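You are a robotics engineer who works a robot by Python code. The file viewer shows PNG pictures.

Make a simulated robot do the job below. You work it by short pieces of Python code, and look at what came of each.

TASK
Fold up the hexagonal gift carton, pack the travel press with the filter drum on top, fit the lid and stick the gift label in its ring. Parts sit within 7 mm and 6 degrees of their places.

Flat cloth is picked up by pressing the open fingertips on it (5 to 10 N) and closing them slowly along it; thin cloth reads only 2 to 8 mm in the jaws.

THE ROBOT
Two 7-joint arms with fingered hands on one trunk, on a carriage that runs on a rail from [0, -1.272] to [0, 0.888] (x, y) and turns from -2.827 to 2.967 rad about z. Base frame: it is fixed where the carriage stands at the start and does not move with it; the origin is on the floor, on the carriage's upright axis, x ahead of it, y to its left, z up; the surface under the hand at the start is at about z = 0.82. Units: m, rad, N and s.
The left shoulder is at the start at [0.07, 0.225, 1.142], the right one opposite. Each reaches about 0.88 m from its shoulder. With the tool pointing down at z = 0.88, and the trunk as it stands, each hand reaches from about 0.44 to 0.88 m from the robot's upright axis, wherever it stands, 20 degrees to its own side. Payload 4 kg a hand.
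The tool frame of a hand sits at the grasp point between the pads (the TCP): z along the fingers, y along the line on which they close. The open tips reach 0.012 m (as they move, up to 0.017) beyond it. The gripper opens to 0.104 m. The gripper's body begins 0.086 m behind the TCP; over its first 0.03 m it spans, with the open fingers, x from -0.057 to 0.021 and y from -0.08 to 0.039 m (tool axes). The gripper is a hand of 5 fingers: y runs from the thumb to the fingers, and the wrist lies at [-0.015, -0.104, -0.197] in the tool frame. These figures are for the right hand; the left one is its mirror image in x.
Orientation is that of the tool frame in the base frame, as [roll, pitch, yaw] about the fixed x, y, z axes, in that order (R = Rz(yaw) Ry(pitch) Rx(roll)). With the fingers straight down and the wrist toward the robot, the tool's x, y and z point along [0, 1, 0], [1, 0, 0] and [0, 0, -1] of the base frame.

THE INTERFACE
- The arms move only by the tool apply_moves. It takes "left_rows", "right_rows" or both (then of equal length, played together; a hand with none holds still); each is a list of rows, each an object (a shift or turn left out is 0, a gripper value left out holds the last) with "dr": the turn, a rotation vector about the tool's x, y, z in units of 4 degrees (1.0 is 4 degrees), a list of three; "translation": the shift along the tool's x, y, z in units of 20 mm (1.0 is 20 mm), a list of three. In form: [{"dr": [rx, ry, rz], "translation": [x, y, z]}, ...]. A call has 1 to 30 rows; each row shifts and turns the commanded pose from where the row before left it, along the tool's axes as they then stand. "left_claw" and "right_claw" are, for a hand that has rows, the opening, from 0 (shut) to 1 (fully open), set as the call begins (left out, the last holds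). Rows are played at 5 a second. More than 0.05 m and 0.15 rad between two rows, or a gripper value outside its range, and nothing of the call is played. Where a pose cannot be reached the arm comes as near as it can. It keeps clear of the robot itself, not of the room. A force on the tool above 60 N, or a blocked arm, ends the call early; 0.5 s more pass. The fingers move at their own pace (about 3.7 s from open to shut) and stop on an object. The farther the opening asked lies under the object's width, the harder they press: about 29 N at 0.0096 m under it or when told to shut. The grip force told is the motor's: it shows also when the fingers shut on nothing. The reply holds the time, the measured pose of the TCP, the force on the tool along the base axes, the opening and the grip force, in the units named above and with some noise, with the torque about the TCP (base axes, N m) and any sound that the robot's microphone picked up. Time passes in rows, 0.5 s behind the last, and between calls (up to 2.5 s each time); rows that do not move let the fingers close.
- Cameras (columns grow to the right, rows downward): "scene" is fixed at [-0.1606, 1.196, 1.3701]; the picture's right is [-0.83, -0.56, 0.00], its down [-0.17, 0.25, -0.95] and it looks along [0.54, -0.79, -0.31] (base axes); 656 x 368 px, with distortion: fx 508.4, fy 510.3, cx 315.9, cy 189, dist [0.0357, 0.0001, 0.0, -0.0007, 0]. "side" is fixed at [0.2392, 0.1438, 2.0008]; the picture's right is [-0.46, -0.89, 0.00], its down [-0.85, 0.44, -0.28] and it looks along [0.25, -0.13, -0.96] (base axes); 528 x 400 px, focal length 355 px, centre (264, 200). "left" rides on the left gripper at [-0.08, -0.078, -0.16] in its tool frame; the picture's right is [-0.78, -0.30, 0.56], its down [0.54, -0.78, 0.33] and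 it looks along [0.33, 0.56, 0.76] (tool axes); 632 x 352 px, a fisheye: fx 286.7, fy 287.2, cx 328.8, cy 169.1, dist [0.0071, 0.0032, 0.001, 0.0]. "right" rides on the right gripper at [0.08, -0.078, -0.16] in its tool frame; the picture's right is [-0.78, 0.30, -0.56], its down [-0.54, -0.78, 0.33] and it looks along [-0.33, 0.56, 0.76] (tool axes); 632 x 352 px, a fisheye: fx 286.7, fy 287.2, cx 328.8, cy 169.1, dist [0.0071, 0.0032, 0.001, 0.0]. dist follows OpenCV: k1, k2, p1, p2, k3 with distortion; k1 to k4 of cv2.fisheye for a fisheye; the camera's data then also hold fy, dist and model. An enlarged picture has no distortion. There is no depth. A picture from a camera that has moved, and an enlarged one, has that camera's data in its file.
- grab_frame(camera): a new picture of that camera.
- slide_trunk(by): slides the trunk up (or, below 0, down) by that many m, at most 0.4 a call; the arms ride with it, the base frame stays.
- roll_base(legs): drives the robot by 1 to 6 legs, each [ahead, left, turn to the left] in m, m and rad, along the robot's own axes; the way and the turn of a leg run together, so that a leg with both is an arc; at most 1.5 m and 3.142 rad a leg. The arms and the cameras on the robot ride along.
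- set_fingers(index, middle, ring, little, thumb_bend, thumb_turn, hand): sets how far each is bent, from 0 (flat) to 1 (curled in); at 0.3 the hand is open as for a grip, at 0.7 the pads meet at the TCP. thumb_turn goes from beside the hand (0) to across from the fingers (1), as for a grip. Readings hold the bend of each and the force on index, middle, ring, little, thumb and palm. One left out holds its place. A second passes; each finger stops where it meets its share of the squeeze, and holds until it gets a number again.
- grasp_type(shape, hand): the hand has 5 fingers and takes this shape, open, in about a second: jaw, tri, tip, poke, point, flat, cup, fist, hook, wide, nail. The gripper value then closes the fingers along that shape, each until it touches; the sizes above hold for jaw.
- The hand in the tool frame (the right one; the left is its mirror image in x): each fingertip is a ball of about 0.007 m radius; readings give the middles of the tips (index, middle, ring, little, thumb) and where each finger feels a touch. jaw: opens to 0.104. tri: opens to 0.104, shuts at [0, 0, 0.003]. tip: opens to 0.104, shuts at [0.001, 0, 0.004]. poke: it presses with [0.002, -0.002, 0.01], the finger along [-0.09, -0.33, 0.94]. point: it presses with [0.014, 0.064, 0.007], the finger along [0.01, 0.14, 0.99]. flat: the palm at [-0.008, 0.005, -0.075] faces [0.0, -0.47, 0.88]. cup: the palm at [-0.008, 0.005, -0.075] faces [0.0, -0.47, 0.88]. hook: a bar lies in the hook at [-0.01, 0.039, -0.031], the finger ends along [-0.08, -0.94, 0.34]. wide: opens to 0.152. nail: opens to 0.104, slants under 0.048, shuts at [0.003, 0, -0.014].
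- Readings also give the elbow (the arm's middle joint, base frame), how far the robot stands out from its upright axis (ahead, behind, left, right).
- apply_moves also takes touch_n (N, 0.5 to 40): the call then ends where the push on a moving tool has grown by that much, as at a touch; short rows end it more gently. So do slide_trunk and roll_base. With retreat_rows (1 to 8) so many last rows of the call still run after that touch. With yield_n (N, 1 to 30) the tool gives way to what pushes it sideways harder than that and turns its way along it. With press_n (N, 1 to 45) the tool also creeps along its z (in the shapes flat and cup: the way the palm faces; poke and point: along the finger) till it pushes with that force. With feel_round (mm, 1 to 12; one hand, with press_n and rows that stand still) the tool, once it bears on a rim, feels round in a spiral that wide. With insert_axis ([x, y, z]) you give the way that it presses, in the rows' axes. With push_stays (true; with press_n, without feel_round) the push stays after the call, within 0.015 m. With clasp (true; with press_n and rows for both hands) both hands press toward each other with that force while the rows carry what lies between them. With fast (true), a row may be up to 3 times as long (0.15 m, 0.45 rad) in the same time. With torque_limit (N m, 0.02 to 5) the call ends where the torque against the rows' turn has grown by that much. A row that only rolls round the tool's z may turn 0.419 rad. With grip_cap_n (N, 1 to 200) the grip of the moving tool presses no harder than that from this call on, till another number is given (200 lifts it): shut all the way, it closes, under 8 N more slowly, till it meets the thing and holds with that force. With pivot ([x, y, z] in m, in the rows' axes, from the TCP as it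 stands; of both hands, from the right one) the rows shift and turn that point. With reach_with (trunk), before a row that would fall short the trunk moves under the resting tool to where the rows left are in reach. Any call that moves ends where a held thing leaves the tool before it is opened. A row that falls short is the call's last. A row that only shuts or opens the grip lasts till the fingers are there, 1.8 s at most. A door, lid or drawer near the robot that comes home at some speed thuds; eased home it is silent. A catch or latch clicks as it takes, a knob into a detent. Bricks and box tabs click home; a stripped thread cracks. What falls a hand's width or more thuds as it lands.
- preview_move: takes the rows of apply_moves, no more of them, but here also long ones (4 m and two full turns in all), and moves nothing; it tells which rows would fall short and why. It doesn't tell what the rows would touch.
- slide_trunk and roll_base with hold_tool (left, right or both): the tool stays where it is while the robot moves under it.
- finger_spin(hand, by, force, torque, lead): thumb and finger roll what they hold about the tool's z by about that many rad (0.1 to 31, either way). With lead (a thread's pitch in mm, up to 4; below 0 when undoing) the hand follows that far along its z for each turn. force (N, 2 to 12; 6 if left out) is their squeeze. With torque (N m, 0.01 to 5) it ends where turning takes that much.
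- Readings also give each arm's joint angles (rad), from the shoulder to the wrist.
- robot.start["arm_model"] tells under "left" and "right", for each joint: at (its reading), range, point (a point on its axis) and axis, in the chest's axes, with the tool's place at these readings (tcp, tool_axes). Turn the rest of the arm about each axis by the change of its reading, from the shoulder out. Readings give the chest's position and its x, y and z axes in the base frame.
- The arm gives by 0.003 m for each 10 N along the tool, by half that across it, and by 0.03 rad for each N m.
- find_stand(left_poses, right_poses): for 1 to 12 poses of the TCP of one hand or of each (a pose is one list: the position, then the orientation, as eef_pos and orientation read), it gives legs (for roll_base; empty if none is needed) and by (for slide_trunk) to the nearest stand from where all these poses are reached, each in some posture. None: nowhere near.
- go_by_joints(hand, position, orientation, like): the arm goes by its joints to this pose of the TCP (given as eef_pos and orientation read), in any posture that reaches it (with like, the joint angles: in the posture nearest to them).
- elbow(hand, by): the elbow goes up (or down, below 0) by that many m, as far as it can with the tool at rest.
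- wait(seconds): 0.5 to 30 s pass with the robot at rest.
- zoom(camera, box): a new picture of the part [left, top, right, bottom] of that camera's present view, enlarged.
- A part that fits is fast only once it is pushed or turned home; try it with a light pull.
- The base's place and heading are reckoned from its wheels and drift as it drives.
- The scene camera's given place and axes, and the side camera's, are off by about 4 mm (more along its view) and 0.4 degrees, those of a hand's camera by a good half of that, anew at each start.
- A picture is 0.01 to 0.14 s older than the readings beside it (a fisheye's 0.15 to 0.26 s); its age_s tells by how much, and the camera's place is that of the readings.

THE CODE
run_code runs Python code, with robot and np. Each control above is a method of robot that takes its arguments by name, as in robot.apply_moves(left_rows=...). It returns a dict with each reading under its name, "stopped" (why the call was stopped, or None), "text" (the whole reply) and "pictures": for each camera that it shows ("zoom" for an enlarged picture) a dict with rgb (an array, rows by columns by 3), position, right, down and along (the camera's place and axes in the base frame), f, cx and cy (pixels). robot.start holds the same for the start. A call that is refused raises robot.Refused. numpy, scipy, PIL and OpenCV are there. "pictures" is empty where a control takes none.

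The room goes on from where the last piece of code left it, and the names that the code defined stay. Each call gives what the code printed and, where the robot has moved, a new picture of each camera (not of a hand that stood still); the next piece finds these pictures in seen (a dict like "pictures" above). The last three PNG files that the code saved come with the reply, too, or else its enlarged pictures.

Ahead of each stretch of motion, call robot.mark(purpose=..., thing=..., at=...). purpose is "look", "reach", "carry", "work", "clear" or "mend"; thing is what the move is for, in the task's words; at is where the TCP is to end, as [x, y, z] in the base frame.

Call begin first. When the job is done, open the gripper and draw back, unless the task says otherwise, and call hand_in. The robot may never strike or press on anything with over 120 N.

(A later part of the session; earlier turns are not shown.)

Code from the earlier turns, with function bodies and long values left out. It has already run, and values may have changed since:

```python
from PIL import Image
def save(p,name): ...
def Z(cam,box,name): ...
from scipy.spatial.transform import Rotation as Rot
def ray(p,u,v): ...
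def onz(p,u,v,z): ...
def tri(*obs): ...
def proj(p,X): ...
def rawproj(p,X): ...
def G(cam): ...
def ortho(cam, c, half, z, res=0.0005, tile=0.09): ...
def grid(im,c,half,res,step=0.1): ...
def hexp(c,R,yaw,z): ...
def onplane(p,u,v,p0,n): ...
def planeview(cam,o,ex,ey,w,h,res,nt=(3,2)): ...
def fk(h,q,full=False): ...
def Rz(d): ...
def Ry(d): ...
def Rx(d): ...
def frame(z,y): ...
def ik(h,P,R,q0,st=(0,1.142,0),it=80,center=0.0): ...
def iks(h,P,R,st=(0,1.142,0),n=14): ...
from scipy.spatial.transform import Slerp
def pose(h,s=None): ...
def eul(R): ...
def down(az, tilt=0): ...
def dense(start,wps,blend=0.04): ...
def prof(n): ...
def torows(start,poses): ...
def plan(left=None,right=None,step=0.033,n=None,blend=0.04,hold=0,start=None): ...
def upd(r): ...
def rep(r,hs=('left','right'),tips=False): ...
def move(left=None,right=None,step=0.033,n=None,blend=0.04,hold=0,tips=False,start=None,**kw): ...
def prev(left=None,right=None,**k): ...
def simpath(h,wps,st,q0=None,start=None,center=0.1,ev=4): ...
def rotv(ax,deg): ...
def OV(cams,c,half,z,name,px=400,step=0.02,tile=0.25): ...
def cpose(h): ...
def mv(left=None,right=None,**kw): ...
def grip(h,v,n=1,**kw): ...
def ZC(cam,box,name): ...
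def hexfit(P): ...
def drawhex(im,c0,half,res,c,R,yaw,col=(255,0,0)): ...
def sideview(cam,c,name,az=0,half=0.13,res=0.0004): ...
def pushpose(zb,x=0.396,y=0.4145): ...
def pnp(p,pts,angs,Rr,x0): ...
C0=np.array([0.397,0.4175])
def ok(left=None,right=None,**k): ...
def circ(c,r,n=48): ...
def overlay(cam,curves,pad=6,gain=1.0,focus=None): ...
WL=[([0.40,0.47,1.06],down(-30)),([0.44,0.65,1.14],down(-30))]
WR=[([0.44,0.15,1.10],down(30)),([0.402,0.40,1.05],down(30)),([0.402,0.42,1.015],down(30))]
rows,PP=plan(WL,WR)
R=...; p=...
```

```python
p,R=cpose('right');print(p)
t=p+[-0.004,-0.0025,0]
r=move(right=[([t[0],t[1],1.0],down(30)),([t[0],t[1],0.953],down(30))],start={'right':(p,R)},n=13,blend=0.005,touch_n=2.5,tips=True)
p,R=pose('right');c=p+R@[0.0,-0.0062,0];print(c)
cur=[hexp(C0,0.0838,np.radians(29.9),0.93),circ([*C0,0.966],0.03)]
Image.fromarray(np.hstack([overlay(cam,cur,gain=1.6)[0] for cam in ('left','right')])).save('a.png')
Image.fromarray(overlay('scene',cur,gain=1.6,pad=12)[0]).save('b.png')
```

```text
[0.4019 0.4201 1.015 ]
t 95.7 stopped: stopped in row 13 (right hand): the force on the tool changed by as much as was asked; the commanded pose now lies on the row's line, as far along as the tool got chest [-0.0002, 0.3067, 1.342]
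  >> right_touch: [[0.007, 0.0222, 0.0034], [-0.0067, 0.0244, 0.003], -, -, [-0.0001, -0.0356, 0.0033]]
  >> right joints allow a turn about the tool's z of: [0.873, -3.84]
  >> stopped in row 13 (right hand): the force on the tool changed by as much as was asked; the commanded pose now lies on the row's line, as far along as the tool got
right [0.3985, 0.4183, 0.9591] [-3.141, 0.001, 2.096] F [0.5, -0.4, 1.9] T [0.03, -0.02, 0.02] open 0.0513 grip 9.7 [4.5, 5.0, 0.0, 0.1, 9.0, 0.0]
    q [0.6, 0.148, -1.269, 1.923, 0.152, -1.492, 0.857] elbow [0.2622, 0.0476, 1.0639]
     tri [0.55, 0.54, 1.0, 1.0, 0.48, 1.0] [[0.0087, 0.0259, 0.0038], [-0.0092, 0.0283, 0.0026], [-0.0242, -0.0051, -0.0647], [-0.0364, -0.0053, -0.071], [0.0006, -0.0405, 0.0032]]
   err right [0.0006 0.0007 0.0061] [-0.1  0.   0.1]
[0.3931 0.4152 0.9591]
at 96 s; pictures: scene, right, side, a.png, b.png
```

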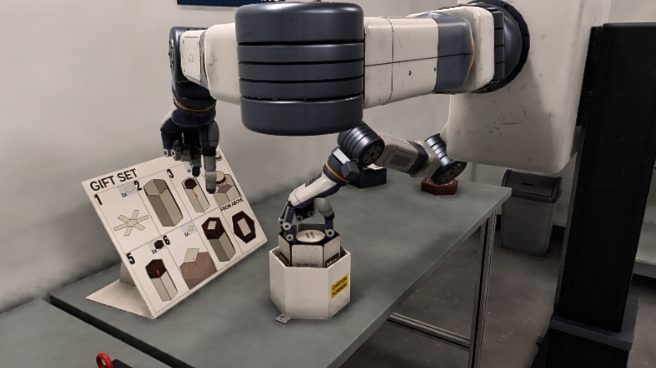

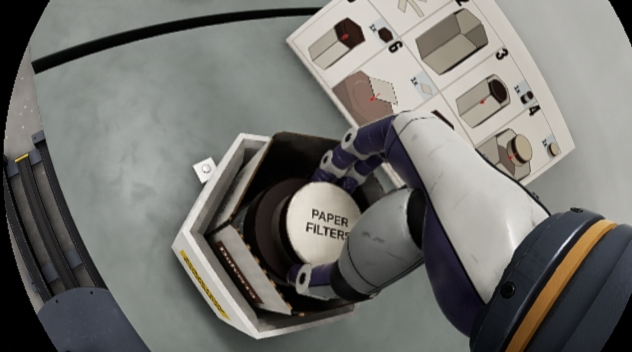

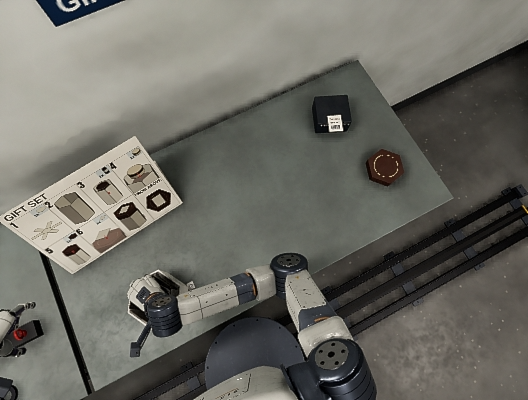

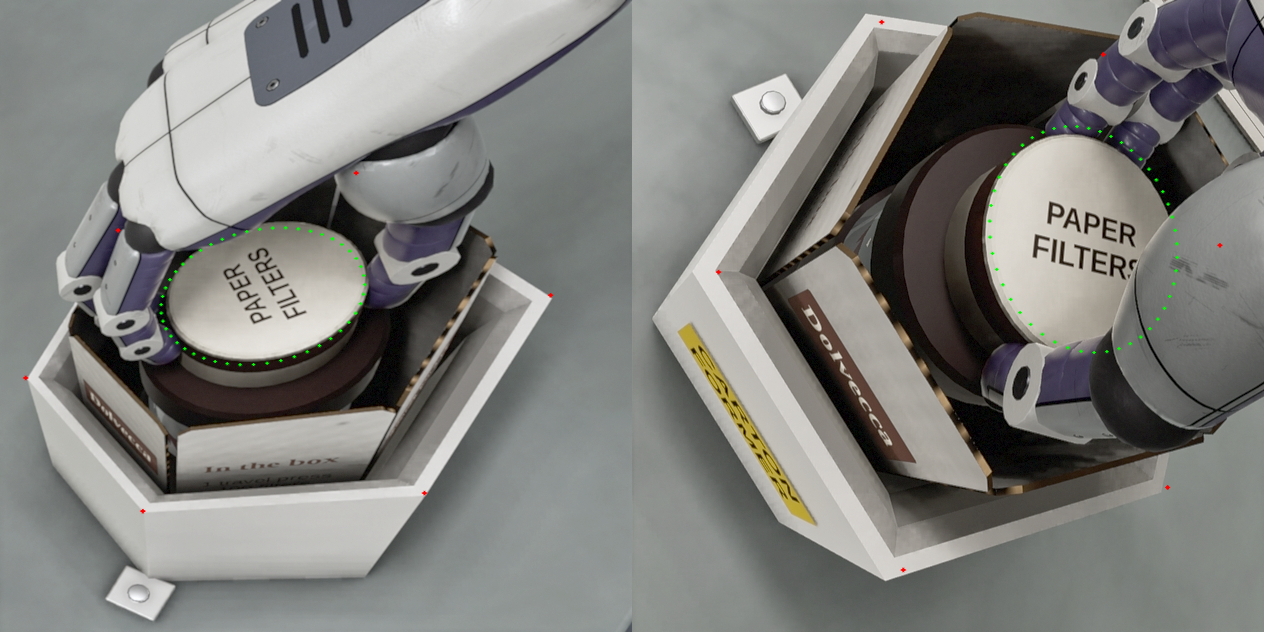

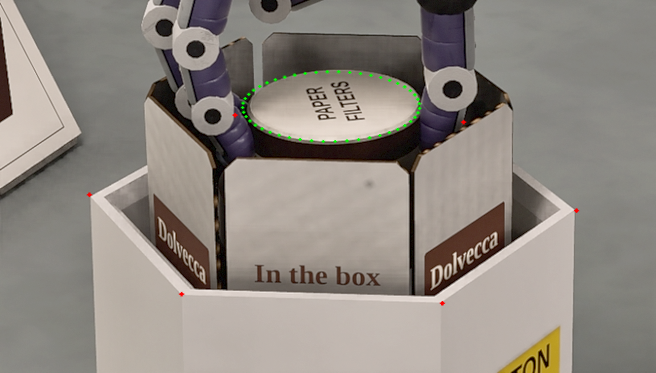

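```python
robot.mark(purpose='clear',thing='filter drum',at=[0.399,0.418,1.02])
r=upd(robot.set_fingers(index=0.50,middle=0.50,thumb_bend=0.40,hand='right'));rep(r,['right'],True)
Image.fromarray(overlay('scene',cur,gain=1.6,pad=12)[0]).save('b.png')
```

```text
t 97.0 stopped: None chest [-0.0003, 0.3082, 1.3412]
  >> left_mean force: [0.09, -0.01, 0.06]
  >> right_mean force: [-2.52, -0.58, 0.42]
  >> right_touch: [-, [-0.0129, 0.0548, -0.0123], -, -, -]
right [0.3963, 0.4206, 0.9584] [3.141, 0.0, 2.101] F [-4.2, 0.7, 0.9] T [-0.01, -0.12, 0.09] open 0.0684 grip 1.3 [0.0, 3.7, 0.1, 0.0, 0.1, 0.0]
    q [0.599, 0.148, -1.271, 1.925, 0.154, -1.492, 0.855] elbow [0.2622, 0.0476, 1.0639]
     fingers [0.51, 0.5, 1.0, 1.0, 0.39, 0.99] [[0.01, 0.031, 0.0034], [-0.0096, 0.0328, 0.0035], [-0.0242, -0.0051, -0.0647], [-0.0364, -0.0053, -0.071], [-0.001, -0.0506, 0.0017]]
at 97 s; pictures: scene, right, side, b.png
```

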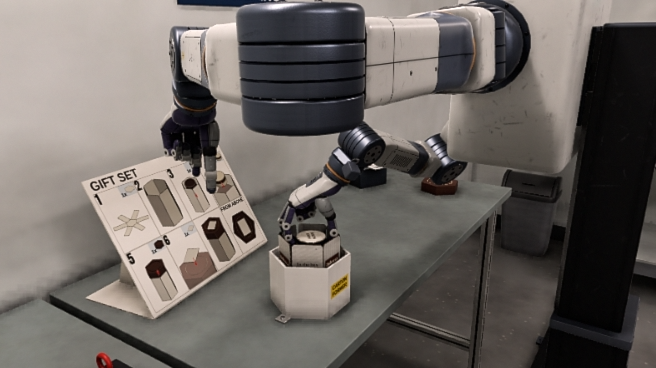

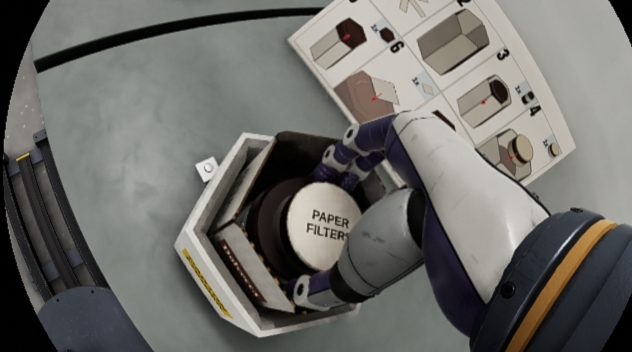

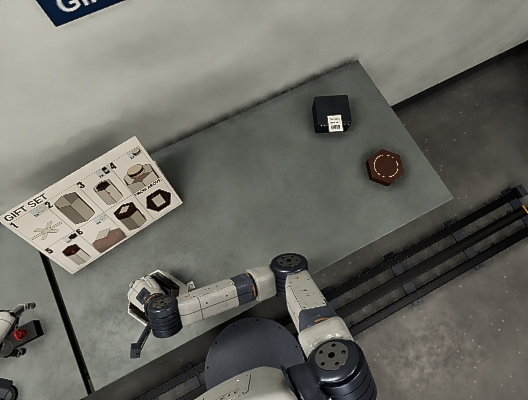

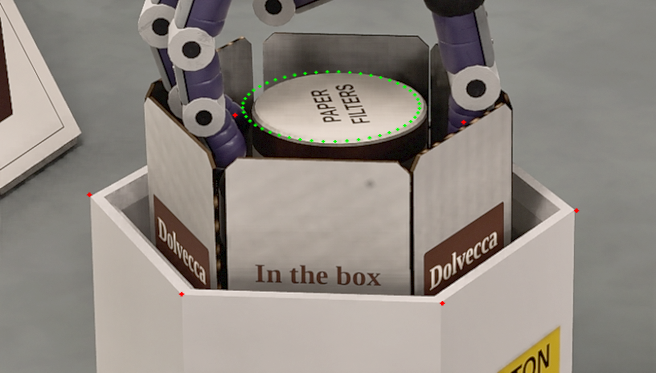

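```python
p,R=cpose('right')
r=move(right=[(p+[-0.001,-0.0003,0.004],R),(p+[-0.001,-0.0003,0.055],R)],start={'right':(p,R)},n=6,blend=0.002,tips=True)
Image.fromarray(overlay('scene',cur,gain=1.6,pad=12)[0]).save('b.png')
OV(['left','right'],(0.397,0.4175),0.08,0.9705,'a.png',px=640)
def palmup(az,pitch=0): return Rz(az)@Ry(pitch)@frame([1,0,0],[0,0,-1])
for st in ((-0.3,1.34,0),(-0.3,1.25,0),(-0.2,1.25,0)):
    for az in (-83,-55):
        print(st,az);iks('left',[0.64,-0.345,0.894],palmup(az),st,5)
for st in ((0.3,1.34,0),(0.3,1.25,0),(0.4,1.3,0)):
    for az in (-60,-32):
        print('lid',st,az);iks('left',[0.377,0.4175,0.99],palmup(az,10),st,5)
```

```text
t 98.7 stopped: None chest [-0.0001, 0.3074, 1.341]
  >> right joints allow a turn about the tool's z of: [0.524, -4.014]
right [0.3964, 0.4171, 1.0134] [-3.14, 0.001, 2.098] F [0.1, 0.2, 0.4] T [-0.03, -0.01, 0.05] open 0.065 grip 0.0 [0.1, 0.0, 0.0, 0.0, 0.1, 0.0]
    q [0.656, 0.11, -1.204, 2.012, 0.216, -1.646, 0.834] elbow [0.2828, 0.0606, 1.0752]
     fingers [0.5, 0.5, 1.0, 1.0, 0.39, 0.99] [[0.0061, 0.0333, 0.0048], [-0.0109, 0.0326, 0.0032], [-0.0242, -0.0051, -0.0647], [-0.0364, -0.0053, -0.071], [-0.0013, -0.0468, 0.0041]]
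   err right [-0.0005 -0.0009  0.0004] [-0.1  0.1 -0.2]
(-0.3, 1.34, 0) -83
   0 [ 0.75  0.1  -0.73  0.67  1.54 -1.02  1.63] margin 0.50 elbow [ 0.31 -0.05  1.1 ]
   1 [ 0.86  0.18 -1.14  0.67 -1.2   0.89 -1.55] margin 0.58 elbow [ 0.33 -0.03  1.13]
   2 [ 1.26  0.08 -2.49  0.67 -2.65 -0.73  1.03] margin 0.08 elbow [ 0.39 -0.06  1.22]
(-0.3, 1.34, 0) -55
   0 [ 0.38 -0.03 -0.35  1.17  0.79 -0.84  2.23] margin 0.38 elbow [ 0.21 -0.09  1.03]
   1 [ 0.77  0.34 -1.31  1.17 -1.96  0.35 -0.35] margin 0.74 elbow [0.3  0.02 1.11]
   3 [ 1.18  0.3  -2.06  1.17  2.32  0.07  2.26] margin 0.50 elbow [0.37 0.01 1.2 ]
(-0.3, 1.25, 0) -83
   0 [ 0.79  0.25 -0.82  1.04  1.52 -1.06  1.96] margin 0.65 elbow [ 0.32 -0.01  1.02]
   1 [ 0.95  0.34 -1.19  1.04 -1.29  0.87 -1.21] margin 0.74 elbow [0.34 0.02 1.06]
   2 [ 1.54  0.17 -2.52  1.04 -2.59 -0.62  1.04] margin 0.04 elbow [ 0.41 -0.03  1.22]
(-0.3, 1.25, 0) -55
   0 [ 0.37 -0.07 -0.27  1.43  0.63 -1.09  2.39] margin 0.33 elbow [ 0.21 -0.1   0.94]
   1 [ 0.85  0.44 -1.25  1.43 -2.15  0.54 -0.07] margin 0.71 elbow [0.31 0.05 1.05]
   3 [ 1.51  0.3  -2.31  1.43  2.56  0.17  2.31] margin 0.26 elbow [0.4  0.01 1.22]
(-0.2, 1.25, 0) -83
   0 [ 0.88  0.06 -0.96  0.89  1.52 -0.92  2.02] margin 0.46 elbow [0.34 0.03 1.04]
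   1 [ 1.01  0.12 -1.29  0.89 -1.29  0.77 -1.15] margin 0.52 elbow [0.36 0.05 1.07]
   2 [ 1.49 -0.05 -2.51  0.89 -2.58 -0.56  1.17] margin 0.05 elbow [ 0.41 -0.    1.21]
(-0.2, 1.25, 0) -55
   0 [ 0.44 -0.21 -0.4   1.27  0.49 -0.96  2.52] margin 0.19 elbow [ 0.23 -0.05  0.96]
   1 [ 0.92  0.2  -1.35  1.27 -2.33  0.53  0.16] margin 0.53 elbow [0.34 0.07 1.05]
   3 [ 1.53  0.   -2.39  1.27  2.75  0.22  2.36] margin 0.11 elbow [0.41 0.01 1.22]
lid (0.3, 1.34, 0) -60
   0 [-0.35  0.24  0.02  2.33  0.81 -1.45  2.34] margin 0.19 elbow [-0.02  0.61  1.02]
   1 [-0.21  0.88 -0.4   2.33 -2.26  0.93 -0.32] margin 0.19 elbow [0.04 0.78 1.12]
lid (0.3, 1.34, 0) -32
   0 [-0.55 -0.15 -0.05  2.45  0.28 -1.29  2.51] margin 0.06 elbow [-0.09  0.47  1.04]
lid (0.3, 1.25, 0) -60
   0 [-0.18  0.36  0.02  2.51  0.92 -1.64  2.64] margin 0.00 elbow [0.03 0.64 0.93]
   1 [ 0.03  1.09 -0.45  2.51 -2.14  0.98 -0.04] margin 0.00 elbow [0.09 0.82 1.09]
lid (0.3, 1.25, 0) -32
   none
lid (0.4, 1.3, 0) -60
   0 [-0.25  0.   -0.25  2.4   0.46 -1.6   2.48] margin 0.11 elbow [0.01 0.62 0.97]
   1 [ 0.18  0.71 -0.82  2.4  -2.55  1.15  0.08] margin 0.11 elbow [0.13 0.84 1.04]
lid (0.4, 1.3, 0) -32
   0 [-0.52 -0.27 -0.44  2.45 -0.14 -1.33  2.68] margin 0.06 elbow [-0.08  0.53  1.01]
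at 99 s; pictures: scene, right, side, b.png, a.png
```

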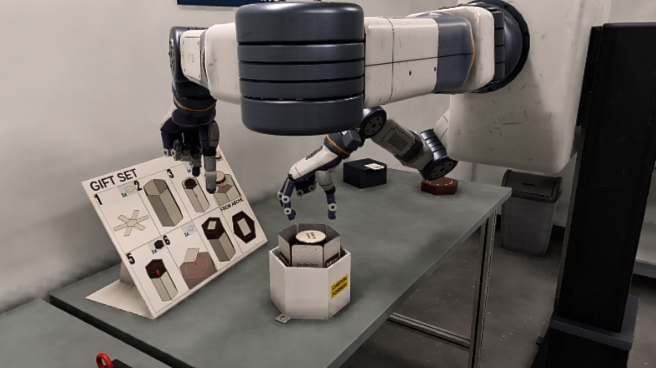

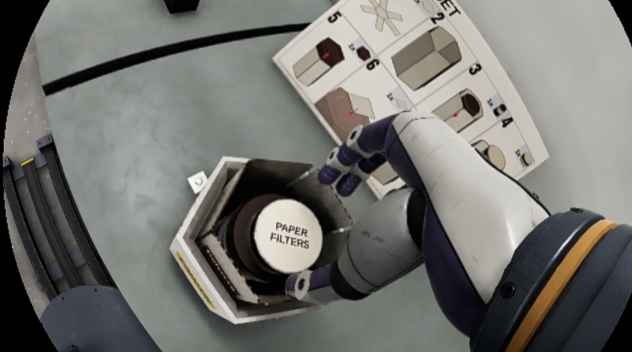

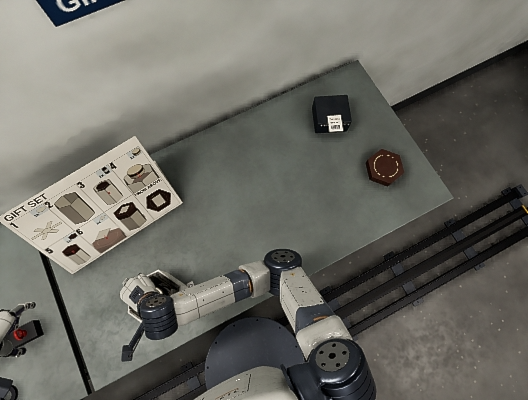

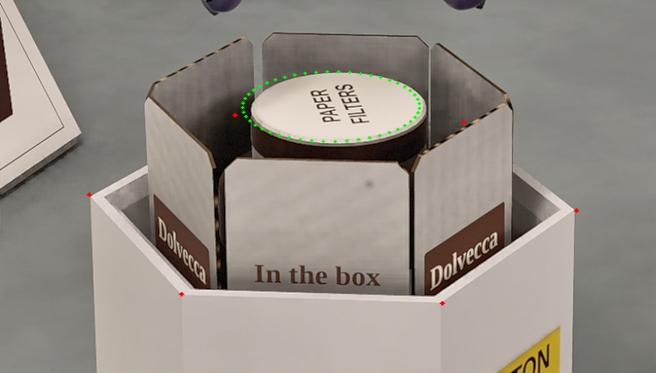

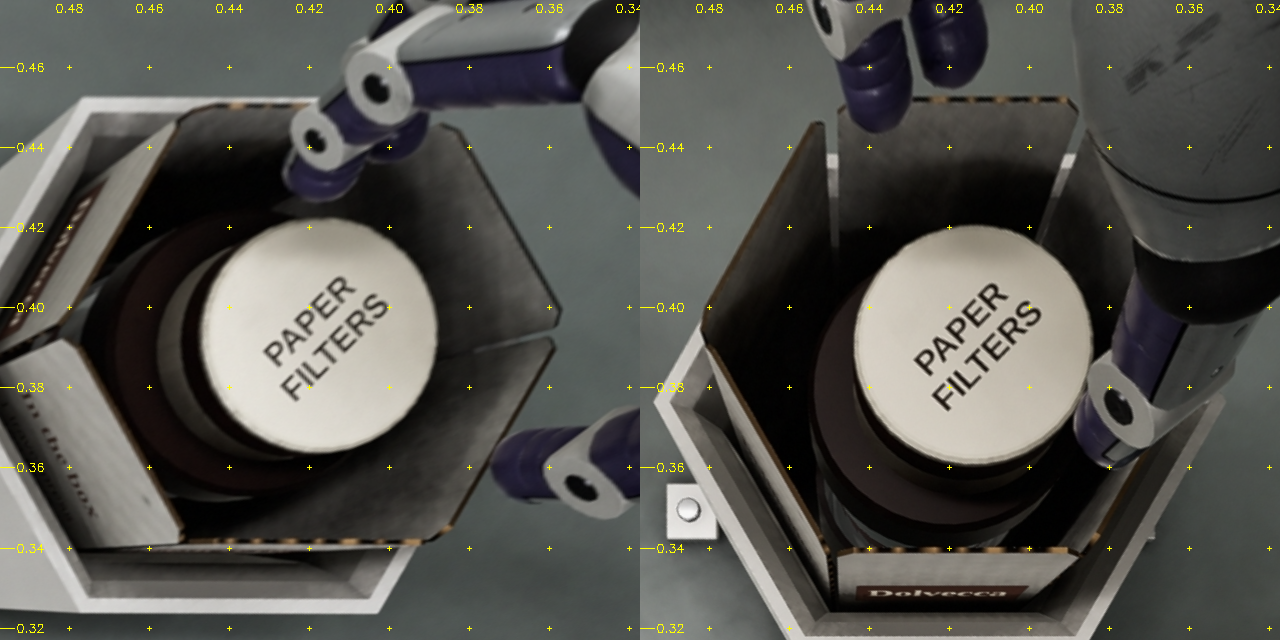

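```python
robot.mark(purpose='reach',thing='lid',at=[0.447,-0.446,0.83])
r=upd(robot.roll_base(legs=[[0,-0.60,0]]));rep(r);print(r['robot x, y, heading'])
def gam(im,g=1.5): return (255*(im/255.)**(1/g)).astype(np.uint8)
ims=OV(['side','scene'],(0.392,0.4185),0.09,0.9705,'a.png',px=720)
Image.fromarray(gam(np.hstack(ims))).save('a.png')
ims=OV(['side','scene'],(0.442,-0.446),0.09,0.853,'b.png',px=720)
Image.fromarray(gam(np.hstack(ims))).save('b.png')
```

```text
t 102.0 stopped: None chest [0.0008, -0.3106, 1.3422]
left [0.4396, 0.033, 1.1392] [-3.139, -0.003, 1.049] F [0.3, -0.1, 0.9] T [0.02, -0.03, -0.01] open 0.0818 grip 0.0 [0.0, 0.0, 0.1, 0.0, 0.0, 0.1]
    q [1.454, 1.607, -1.473, 2.185, 1.518, -0.911, 0.072] elbow [0.079, 0.2571, 1.3436]
right [0.3979, -0.2005, 1.0132] [-3.141, -0.003, 2.096] F [-0.7, -0.2, -0.3] T [0.02, 0.01, 0.0] open 0.0649 grip 0.0 [0.1, 0.0, 0.1, 0.0, 0.0, 0.1]
    q [0.654, 0.11, -1.204, 2.014, 0.216, -1.644, 0.834] elbow [0.2817, -0.554, 1.0749]
[0.0013, -0.3121, 0.003]
at 102 s; pictures: scene, right, left, side, a.png, b.png
```

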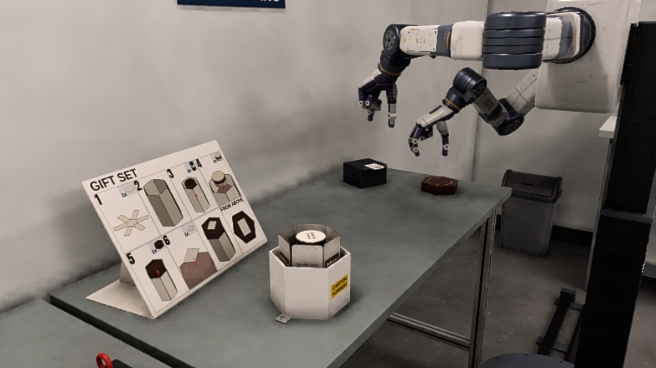

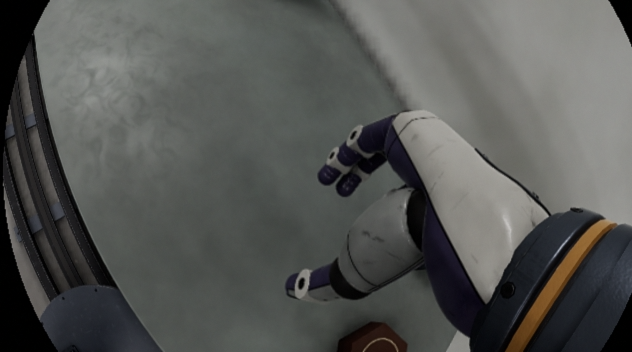

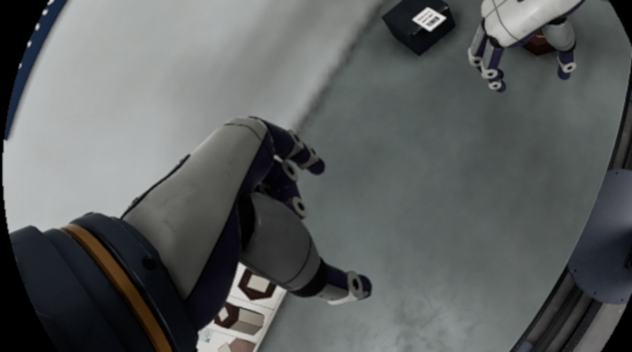

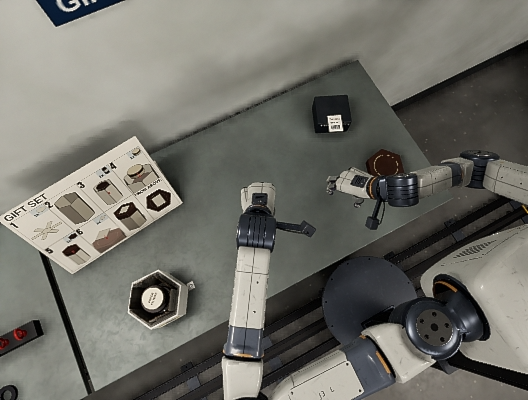

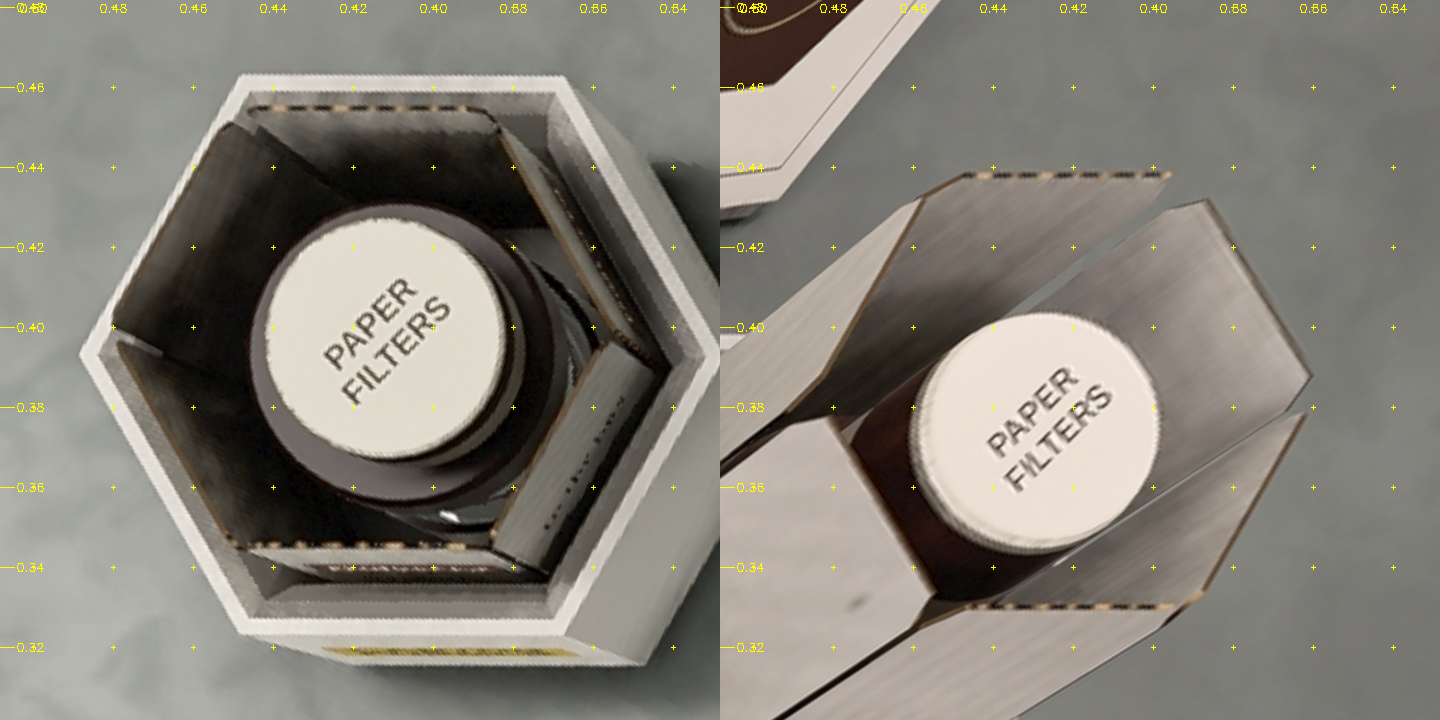

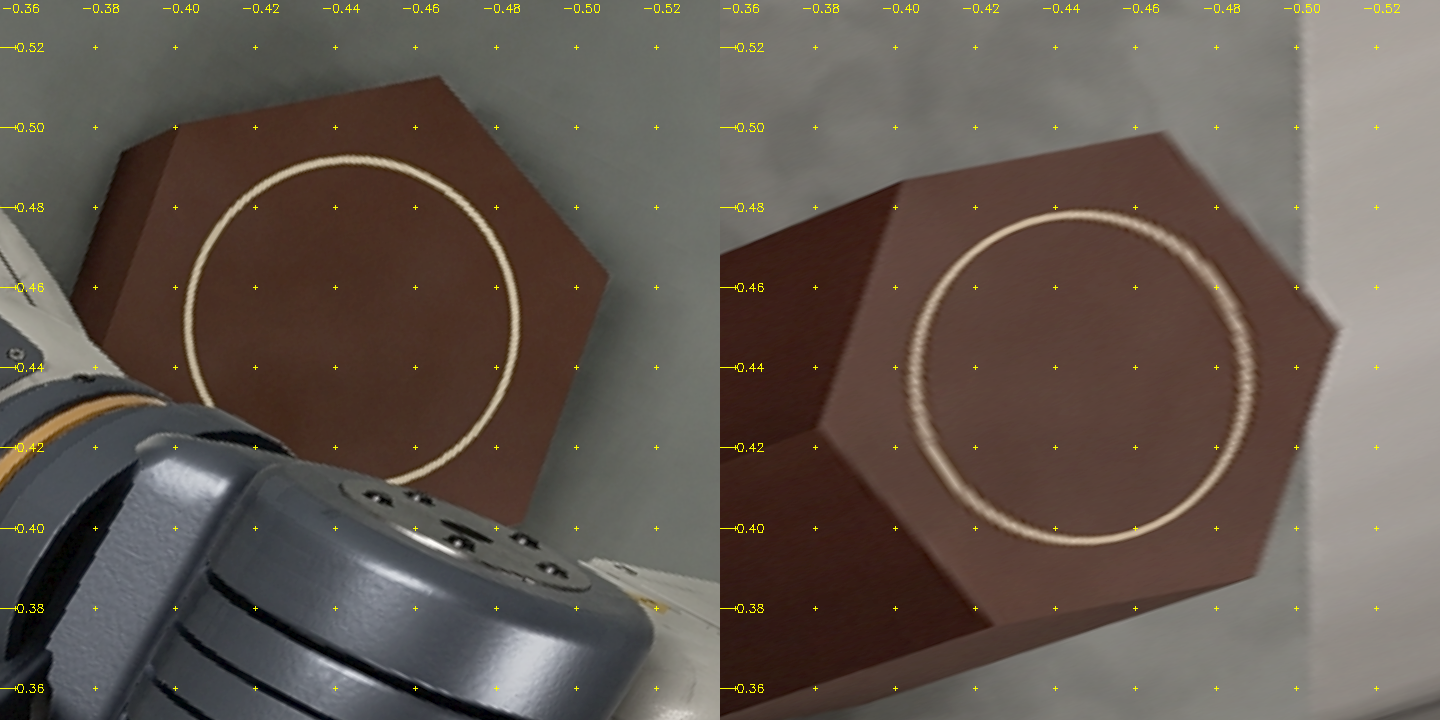

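```python
robot.mark(purpose='reach',thing='lid and gift label',at=[0.448,-0.445,0.84])
r=upd(robot.grasp_type(shape='wide',hand='right'));rep(r,['right'],True)
RL=palmup(-83.5)
p,R=cpose('left');sl=Slerp([0,1],Rot.from_matrix([R,RL]))
WL=[([0.585,-0.2,0.97],sl(0.92).as_matrix()),([0.626,-0.292,0.894],RL)]
WR=[([0.447,-0.43,0.95],down(68)),([0.4445,-0.4435,0.875],down(71))]
q=simpath('left',WL,(-0.312,1.342,0),ev=6)
rows,PP=plan(WL,WR,step=0.038);print(len(rows['left_rows']),[round(float(np.linalg.norm(a[0]-b[0])),2) for a,b in zip(PP['left'],PP['right'])])
print(max(np.linalg.norm(x['dr'])*np.radians(4) for x in rows['left_rows']))
print(ok(left=WL,right=WR,step=0.038))
```

```text
t 102.9 stopped: None chest [-0.0002, -0.307, 1.3412]
right [0.3963, -0.1967, 1.0137] [-3.14, 0.003, 2.097] F [0.3, -0.1, -0.2] T [-0.02, 0.0, 0.01] open 0.1506 grip 0.0 [0.1, 0.0, 0.0, 0.0, 0.0, 0.0]
    q [0.656, 0.11, -1.204, 2.012, 0.218, -1.646, 0.834] elbow [0.2816, -0.553, 1.0734]
     wide [0.16, 0.17, 0.19, 0.15, 0.0, 1.0] [[0.0058, 0.0801, -0.012], [-0.0108, 0.0812, -0.0124], [-0.0281, 0.0746, -0.0123], [-0.0457, 0.0698, -0.0288], [0.0004, -0.0825, -0.0141]]
[0.44 0.04 1.14] [ 1.43  1.62 -1.45  2.17  1.54 -0.9   0.05] e0.000 m0.34 [0.08 0.25 1.34]
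[ 0.48 -0.03  1.09] [ 1.28  1.31 -1.38  1.94  1.57 -1.03  0.63] e0.000 m0.57 [0.17 0.24 1.31]
[ 0.52 -0.09  1.05] [ 1.12  1.06 -1.32  1.66  1.72 -1.07  1.04] e0.000 m0.85 [0.24 0.2  1.27]
[ 0.56 -0.16  1.  ] [ 0.93  0.83 -1.19  1.4   1.85 -1.05  1.4 ] e0.000 m0.96 [0.27 0.15 1.2 ]
[ 0.61 -0.25  0.93] [ 0.77  0.5  -1.02  1.06  1.85 -0.99  1.64] e0.000 m0.90 [0.29 0.06 1.13]
[ 0.63 -0.29  0.89] [ 0.77  0.31 -0.96  0.81  1.82 -0.99  1.59] e0.000 m0.71 [0.31 0.   1.11]
23 [0.27, 0.27, 0.27, 0.27, 0.27, 0.27, 0.27, 0.27, 0.27, 0.27, 0.27, 0.27, 0.27, 0.27, 0.28, 0.28, 0.28, 0.27, 0.27, 0.26, 0.25, 0.24, 0.24]
0.12975513185167378
True
at 103 s; pictures: scene, right, left, side
```

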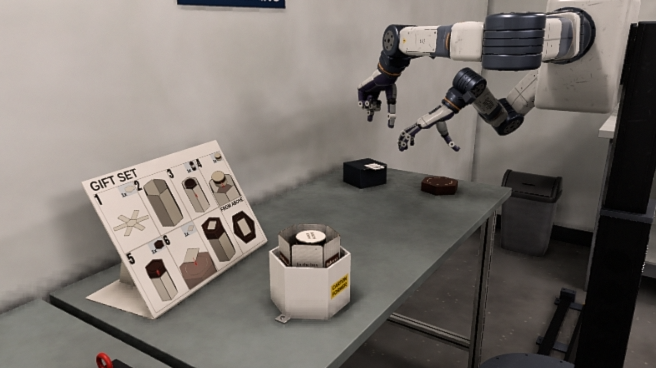

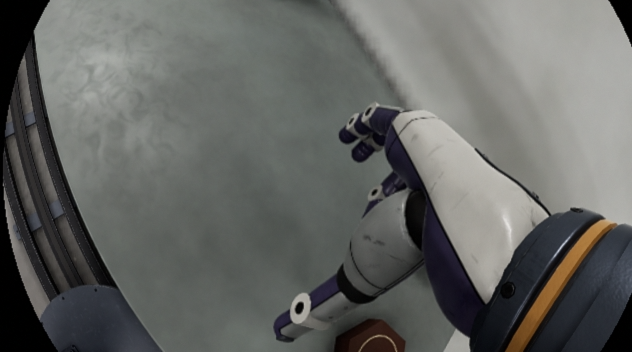

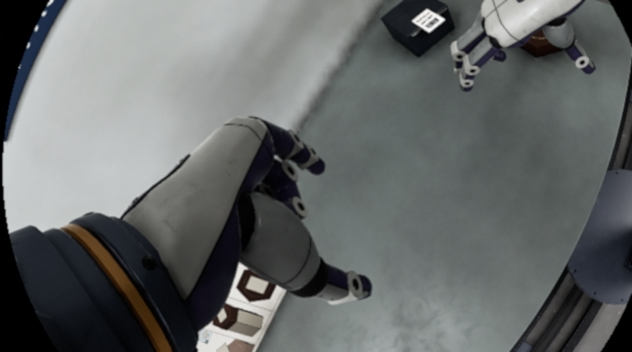

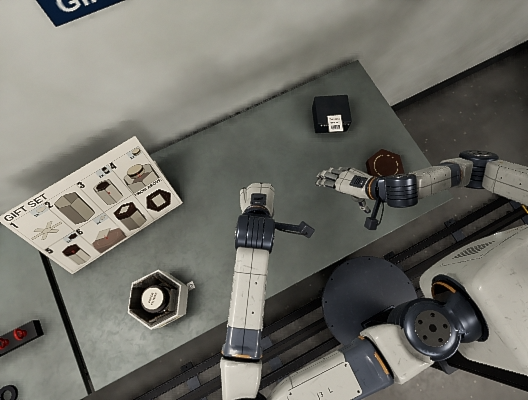

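```python
r=mv(left=WL,right=WR,step=0.038,left_claw=0.25,right_claw=0.9,tips=True)
ims=OV(['right','side'],(0.448,-0.445),0.09,0.853,'b.png',px=540);Image.fromarray(gam(np.hstack(ims))).save('b.png')
ims=OV(['left','side'],(0.65,-0.335),0.07,0.8942,'a.png',px=560);Image.fromarray(gam(np.hstack(ims))).save('a.png')
c=ZC('left',[280,140,440,300],'c.png');d=ZC('scene',[345,145,405,185],'d.jpg')
```

```text
t 108.1 stopped: None chest [0.0002, -0.3088, 1.3421]
  >> left joints allow a turn about the tool's z of: [1.745, -0.349]
  >> right joints allow a turn about the tool's z of: [2.618, -2.967]
left [0.6263, -0.2901, 0.8921] [-1.576, 0.001, -3.03] F [0.7, 0.1, -0.4] T [-0.02, -0.02, 0.0] open 0.0278 grip 0.0 [0.0, 0.0, 0.0, 0.0, 0.0, 0.0]
    q [0.937, 0.365, -1.44, 0.806, 2.293, -0.824, 1.491] elbow [0.3339, 0.0186, 1.1499]
     tip [0.6, 0.93, 0.95, 0.96, 0.6, 1.0] [[-0.0008, 0.0204, 0.0037], [0.0098, -0.0043, -0.0466], [0.0249, -0.0072, -0.054], [0.0354, -0.0084, -0.0615], [0.0003, -0.0204, 0.0039]]
right [0.4438, -0.4416, 0.8755] [3.14, 0.001, 2.808] F [0.0, 0.5, 0.6] T [0.0, 0.02, -0.02] open 0.138 grip 0.0 [0.1, 0.0, 0.0, 0.0, 0.0, 0.0]
    q [0.604, 0.841, -1.145, 1.787, 1.213, -0.778, -0.515] elbow [0.2122, -0.7754, 1.1492]
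     wide [0.21, 0.21, 0.19, 0.1, 0.0, 1.0] [[0.0062, 0.0751, -0.0078], [-0.0102, 0.076, -0.007], [-0.0275, 0.0759, -0.0108], [-0.0445, 0.0709, -0.03], [0.0006, -0.0765, -0.0083]]
   err left [ 0.0003  0.0019 -0.0019] [ 0.3 -0.  -0.1]
   err right [-0.0007  0.0019  0.0005] [ 0.1 -0.1 -0.1]
at 108 s; pictures: scene, right, left, side, b.png, a.png, c.png
```

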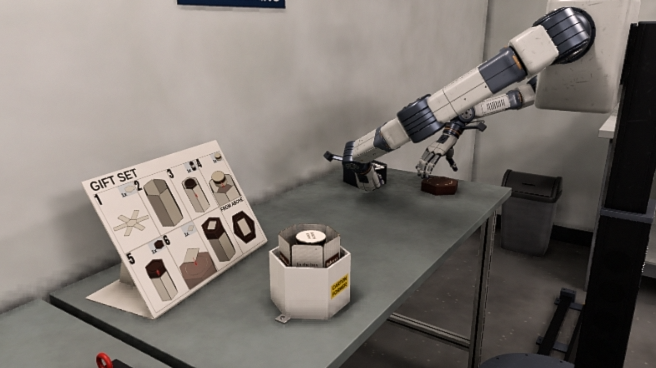

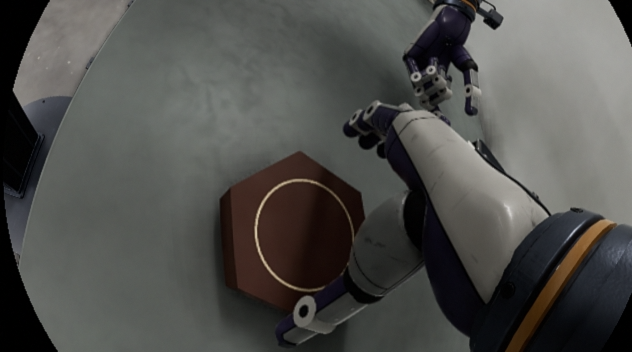

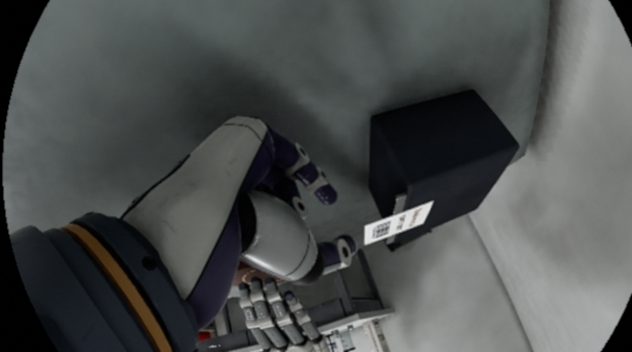

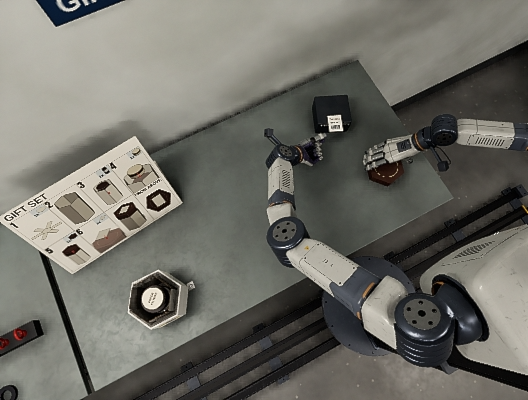

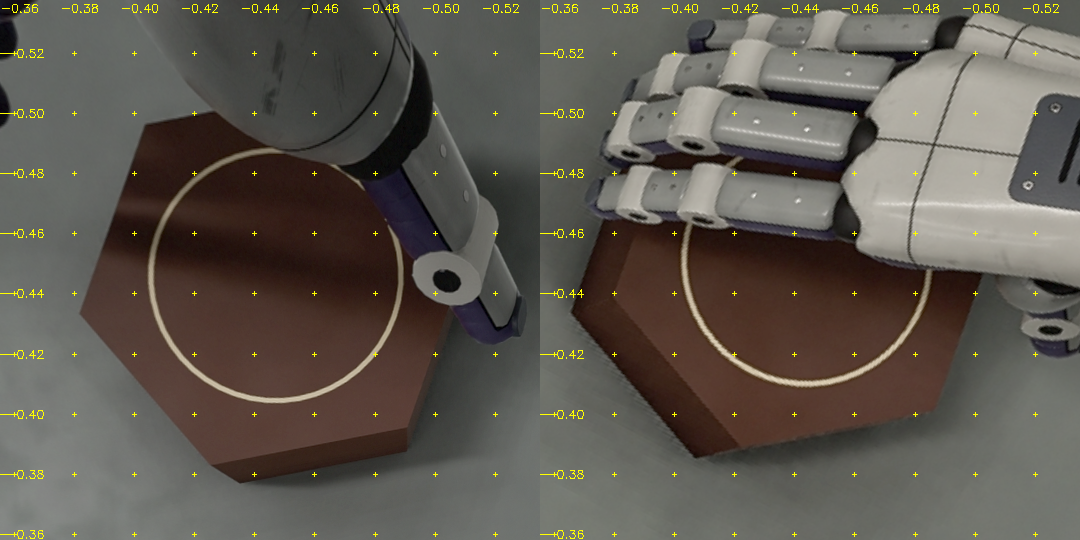

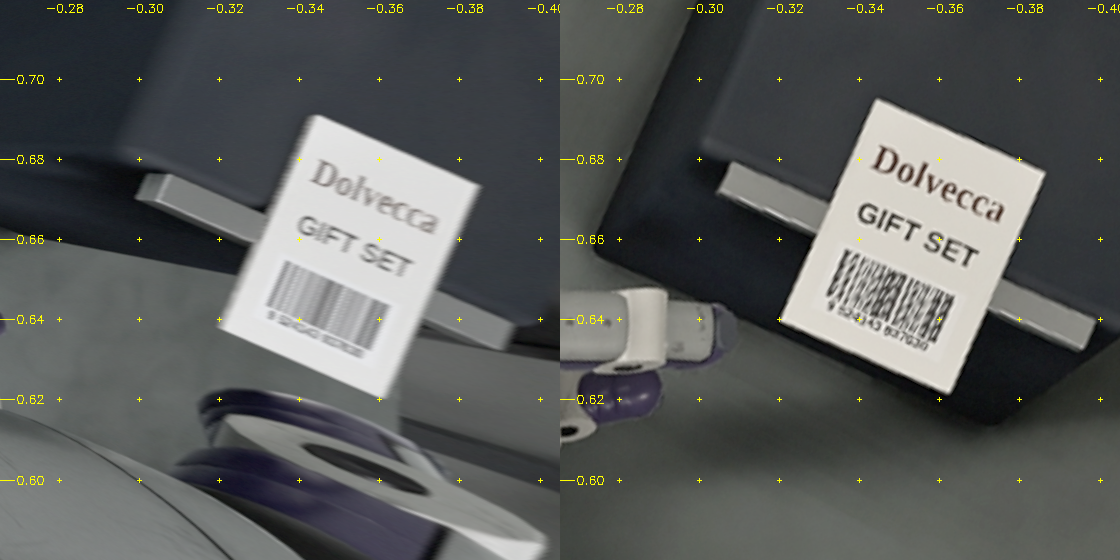

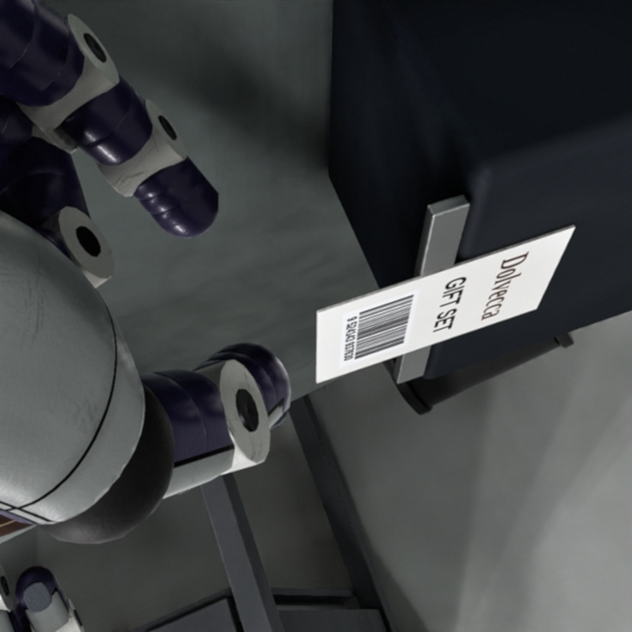

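```python
WL=[([0.6374,-0.3415,0.8935],RL)];WR=[([0.4438,-0.4435,0.839],down(71))]
if ok(left=WL,right=WR,n=6):
    r=mv(left=WL,right=WR,n=6,tips=True)
    c=ZC('left',[270,150,410,290],'c.png')
    ims=OV(['left','side'],(0.65,-0.335),0.07,0.8942,'a.png',px=560);Image.fromarray(gam(np.hstack(ims))).save('a.png')
```

```text
t 109.7 stopped: None chest [0.0007, -0.3073, 1.3411]
  >> left joints allow a turn about the tool's z of: [1.745, -0.175]
  >> right joints allow a turn about the tool's z of: [2.793, -2.967]
left [0.6373, -0.3419, 0.8934] [-1.567, -0.002, -3.032] F [0.1, -0.6, -0.2] T [0.02, 0.0, 0.02] open 0.0278 grip 0.0 [0.1, 0.0, 0.0, 0.0, 0.0, 0.0]
    q [0.962, 0.23, -1.464, 0.684, 2.321, -0.812, 1.492] elbow [0.3471, -0.0254, 1.1537]
     tip [0.6, 0.93, 0.95, 0.96, 0.6, 1.0] [[-0.0008, 0.0204, 0.0037], [0.0098, -0.0043, -0.0466], [0.0249, -0.0072, -0.054], [0.0354, -0.0084, -0.0615], [0.0003, -0.0204, 0.0039]]
right [0.4432, -0.4443, 0.8394] [3.14, 0.001, 2.808] F [-0.3, 0.2, 0.6] T [-0.02, 0.02, 0.0] open 0.138 grip 0.0 [0.0, 0.1, 0.0, 0.0, 0.0, 0.0]
    q [0.565, 0.806, -1.162, 1.696, 1.222, -0.719, -0.588] elbow [0.2108, -0.7645, 1.1371]
     wide [0.21, 0.21, 0.19, 0.1, 0.0, 1.0] [[0.0062, 0.0751, -0.0078], [-0.0102, 0.076, -0.007], [-0.0275, 0.0759, -0.0108], [-0.0445, 0.0709, -0.03], [0.0006, -0.0765, -0.0083]]
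   err left [-0.0001 -0.0004 -0.0001] [-0.2  0.1 -0.2]
   err right [-0.0006 -0.0008  0.0004] [ 0.1 -0.1 -0.1]
at 110 s; pictures: scene, right, left, side, c.png, a.png
```

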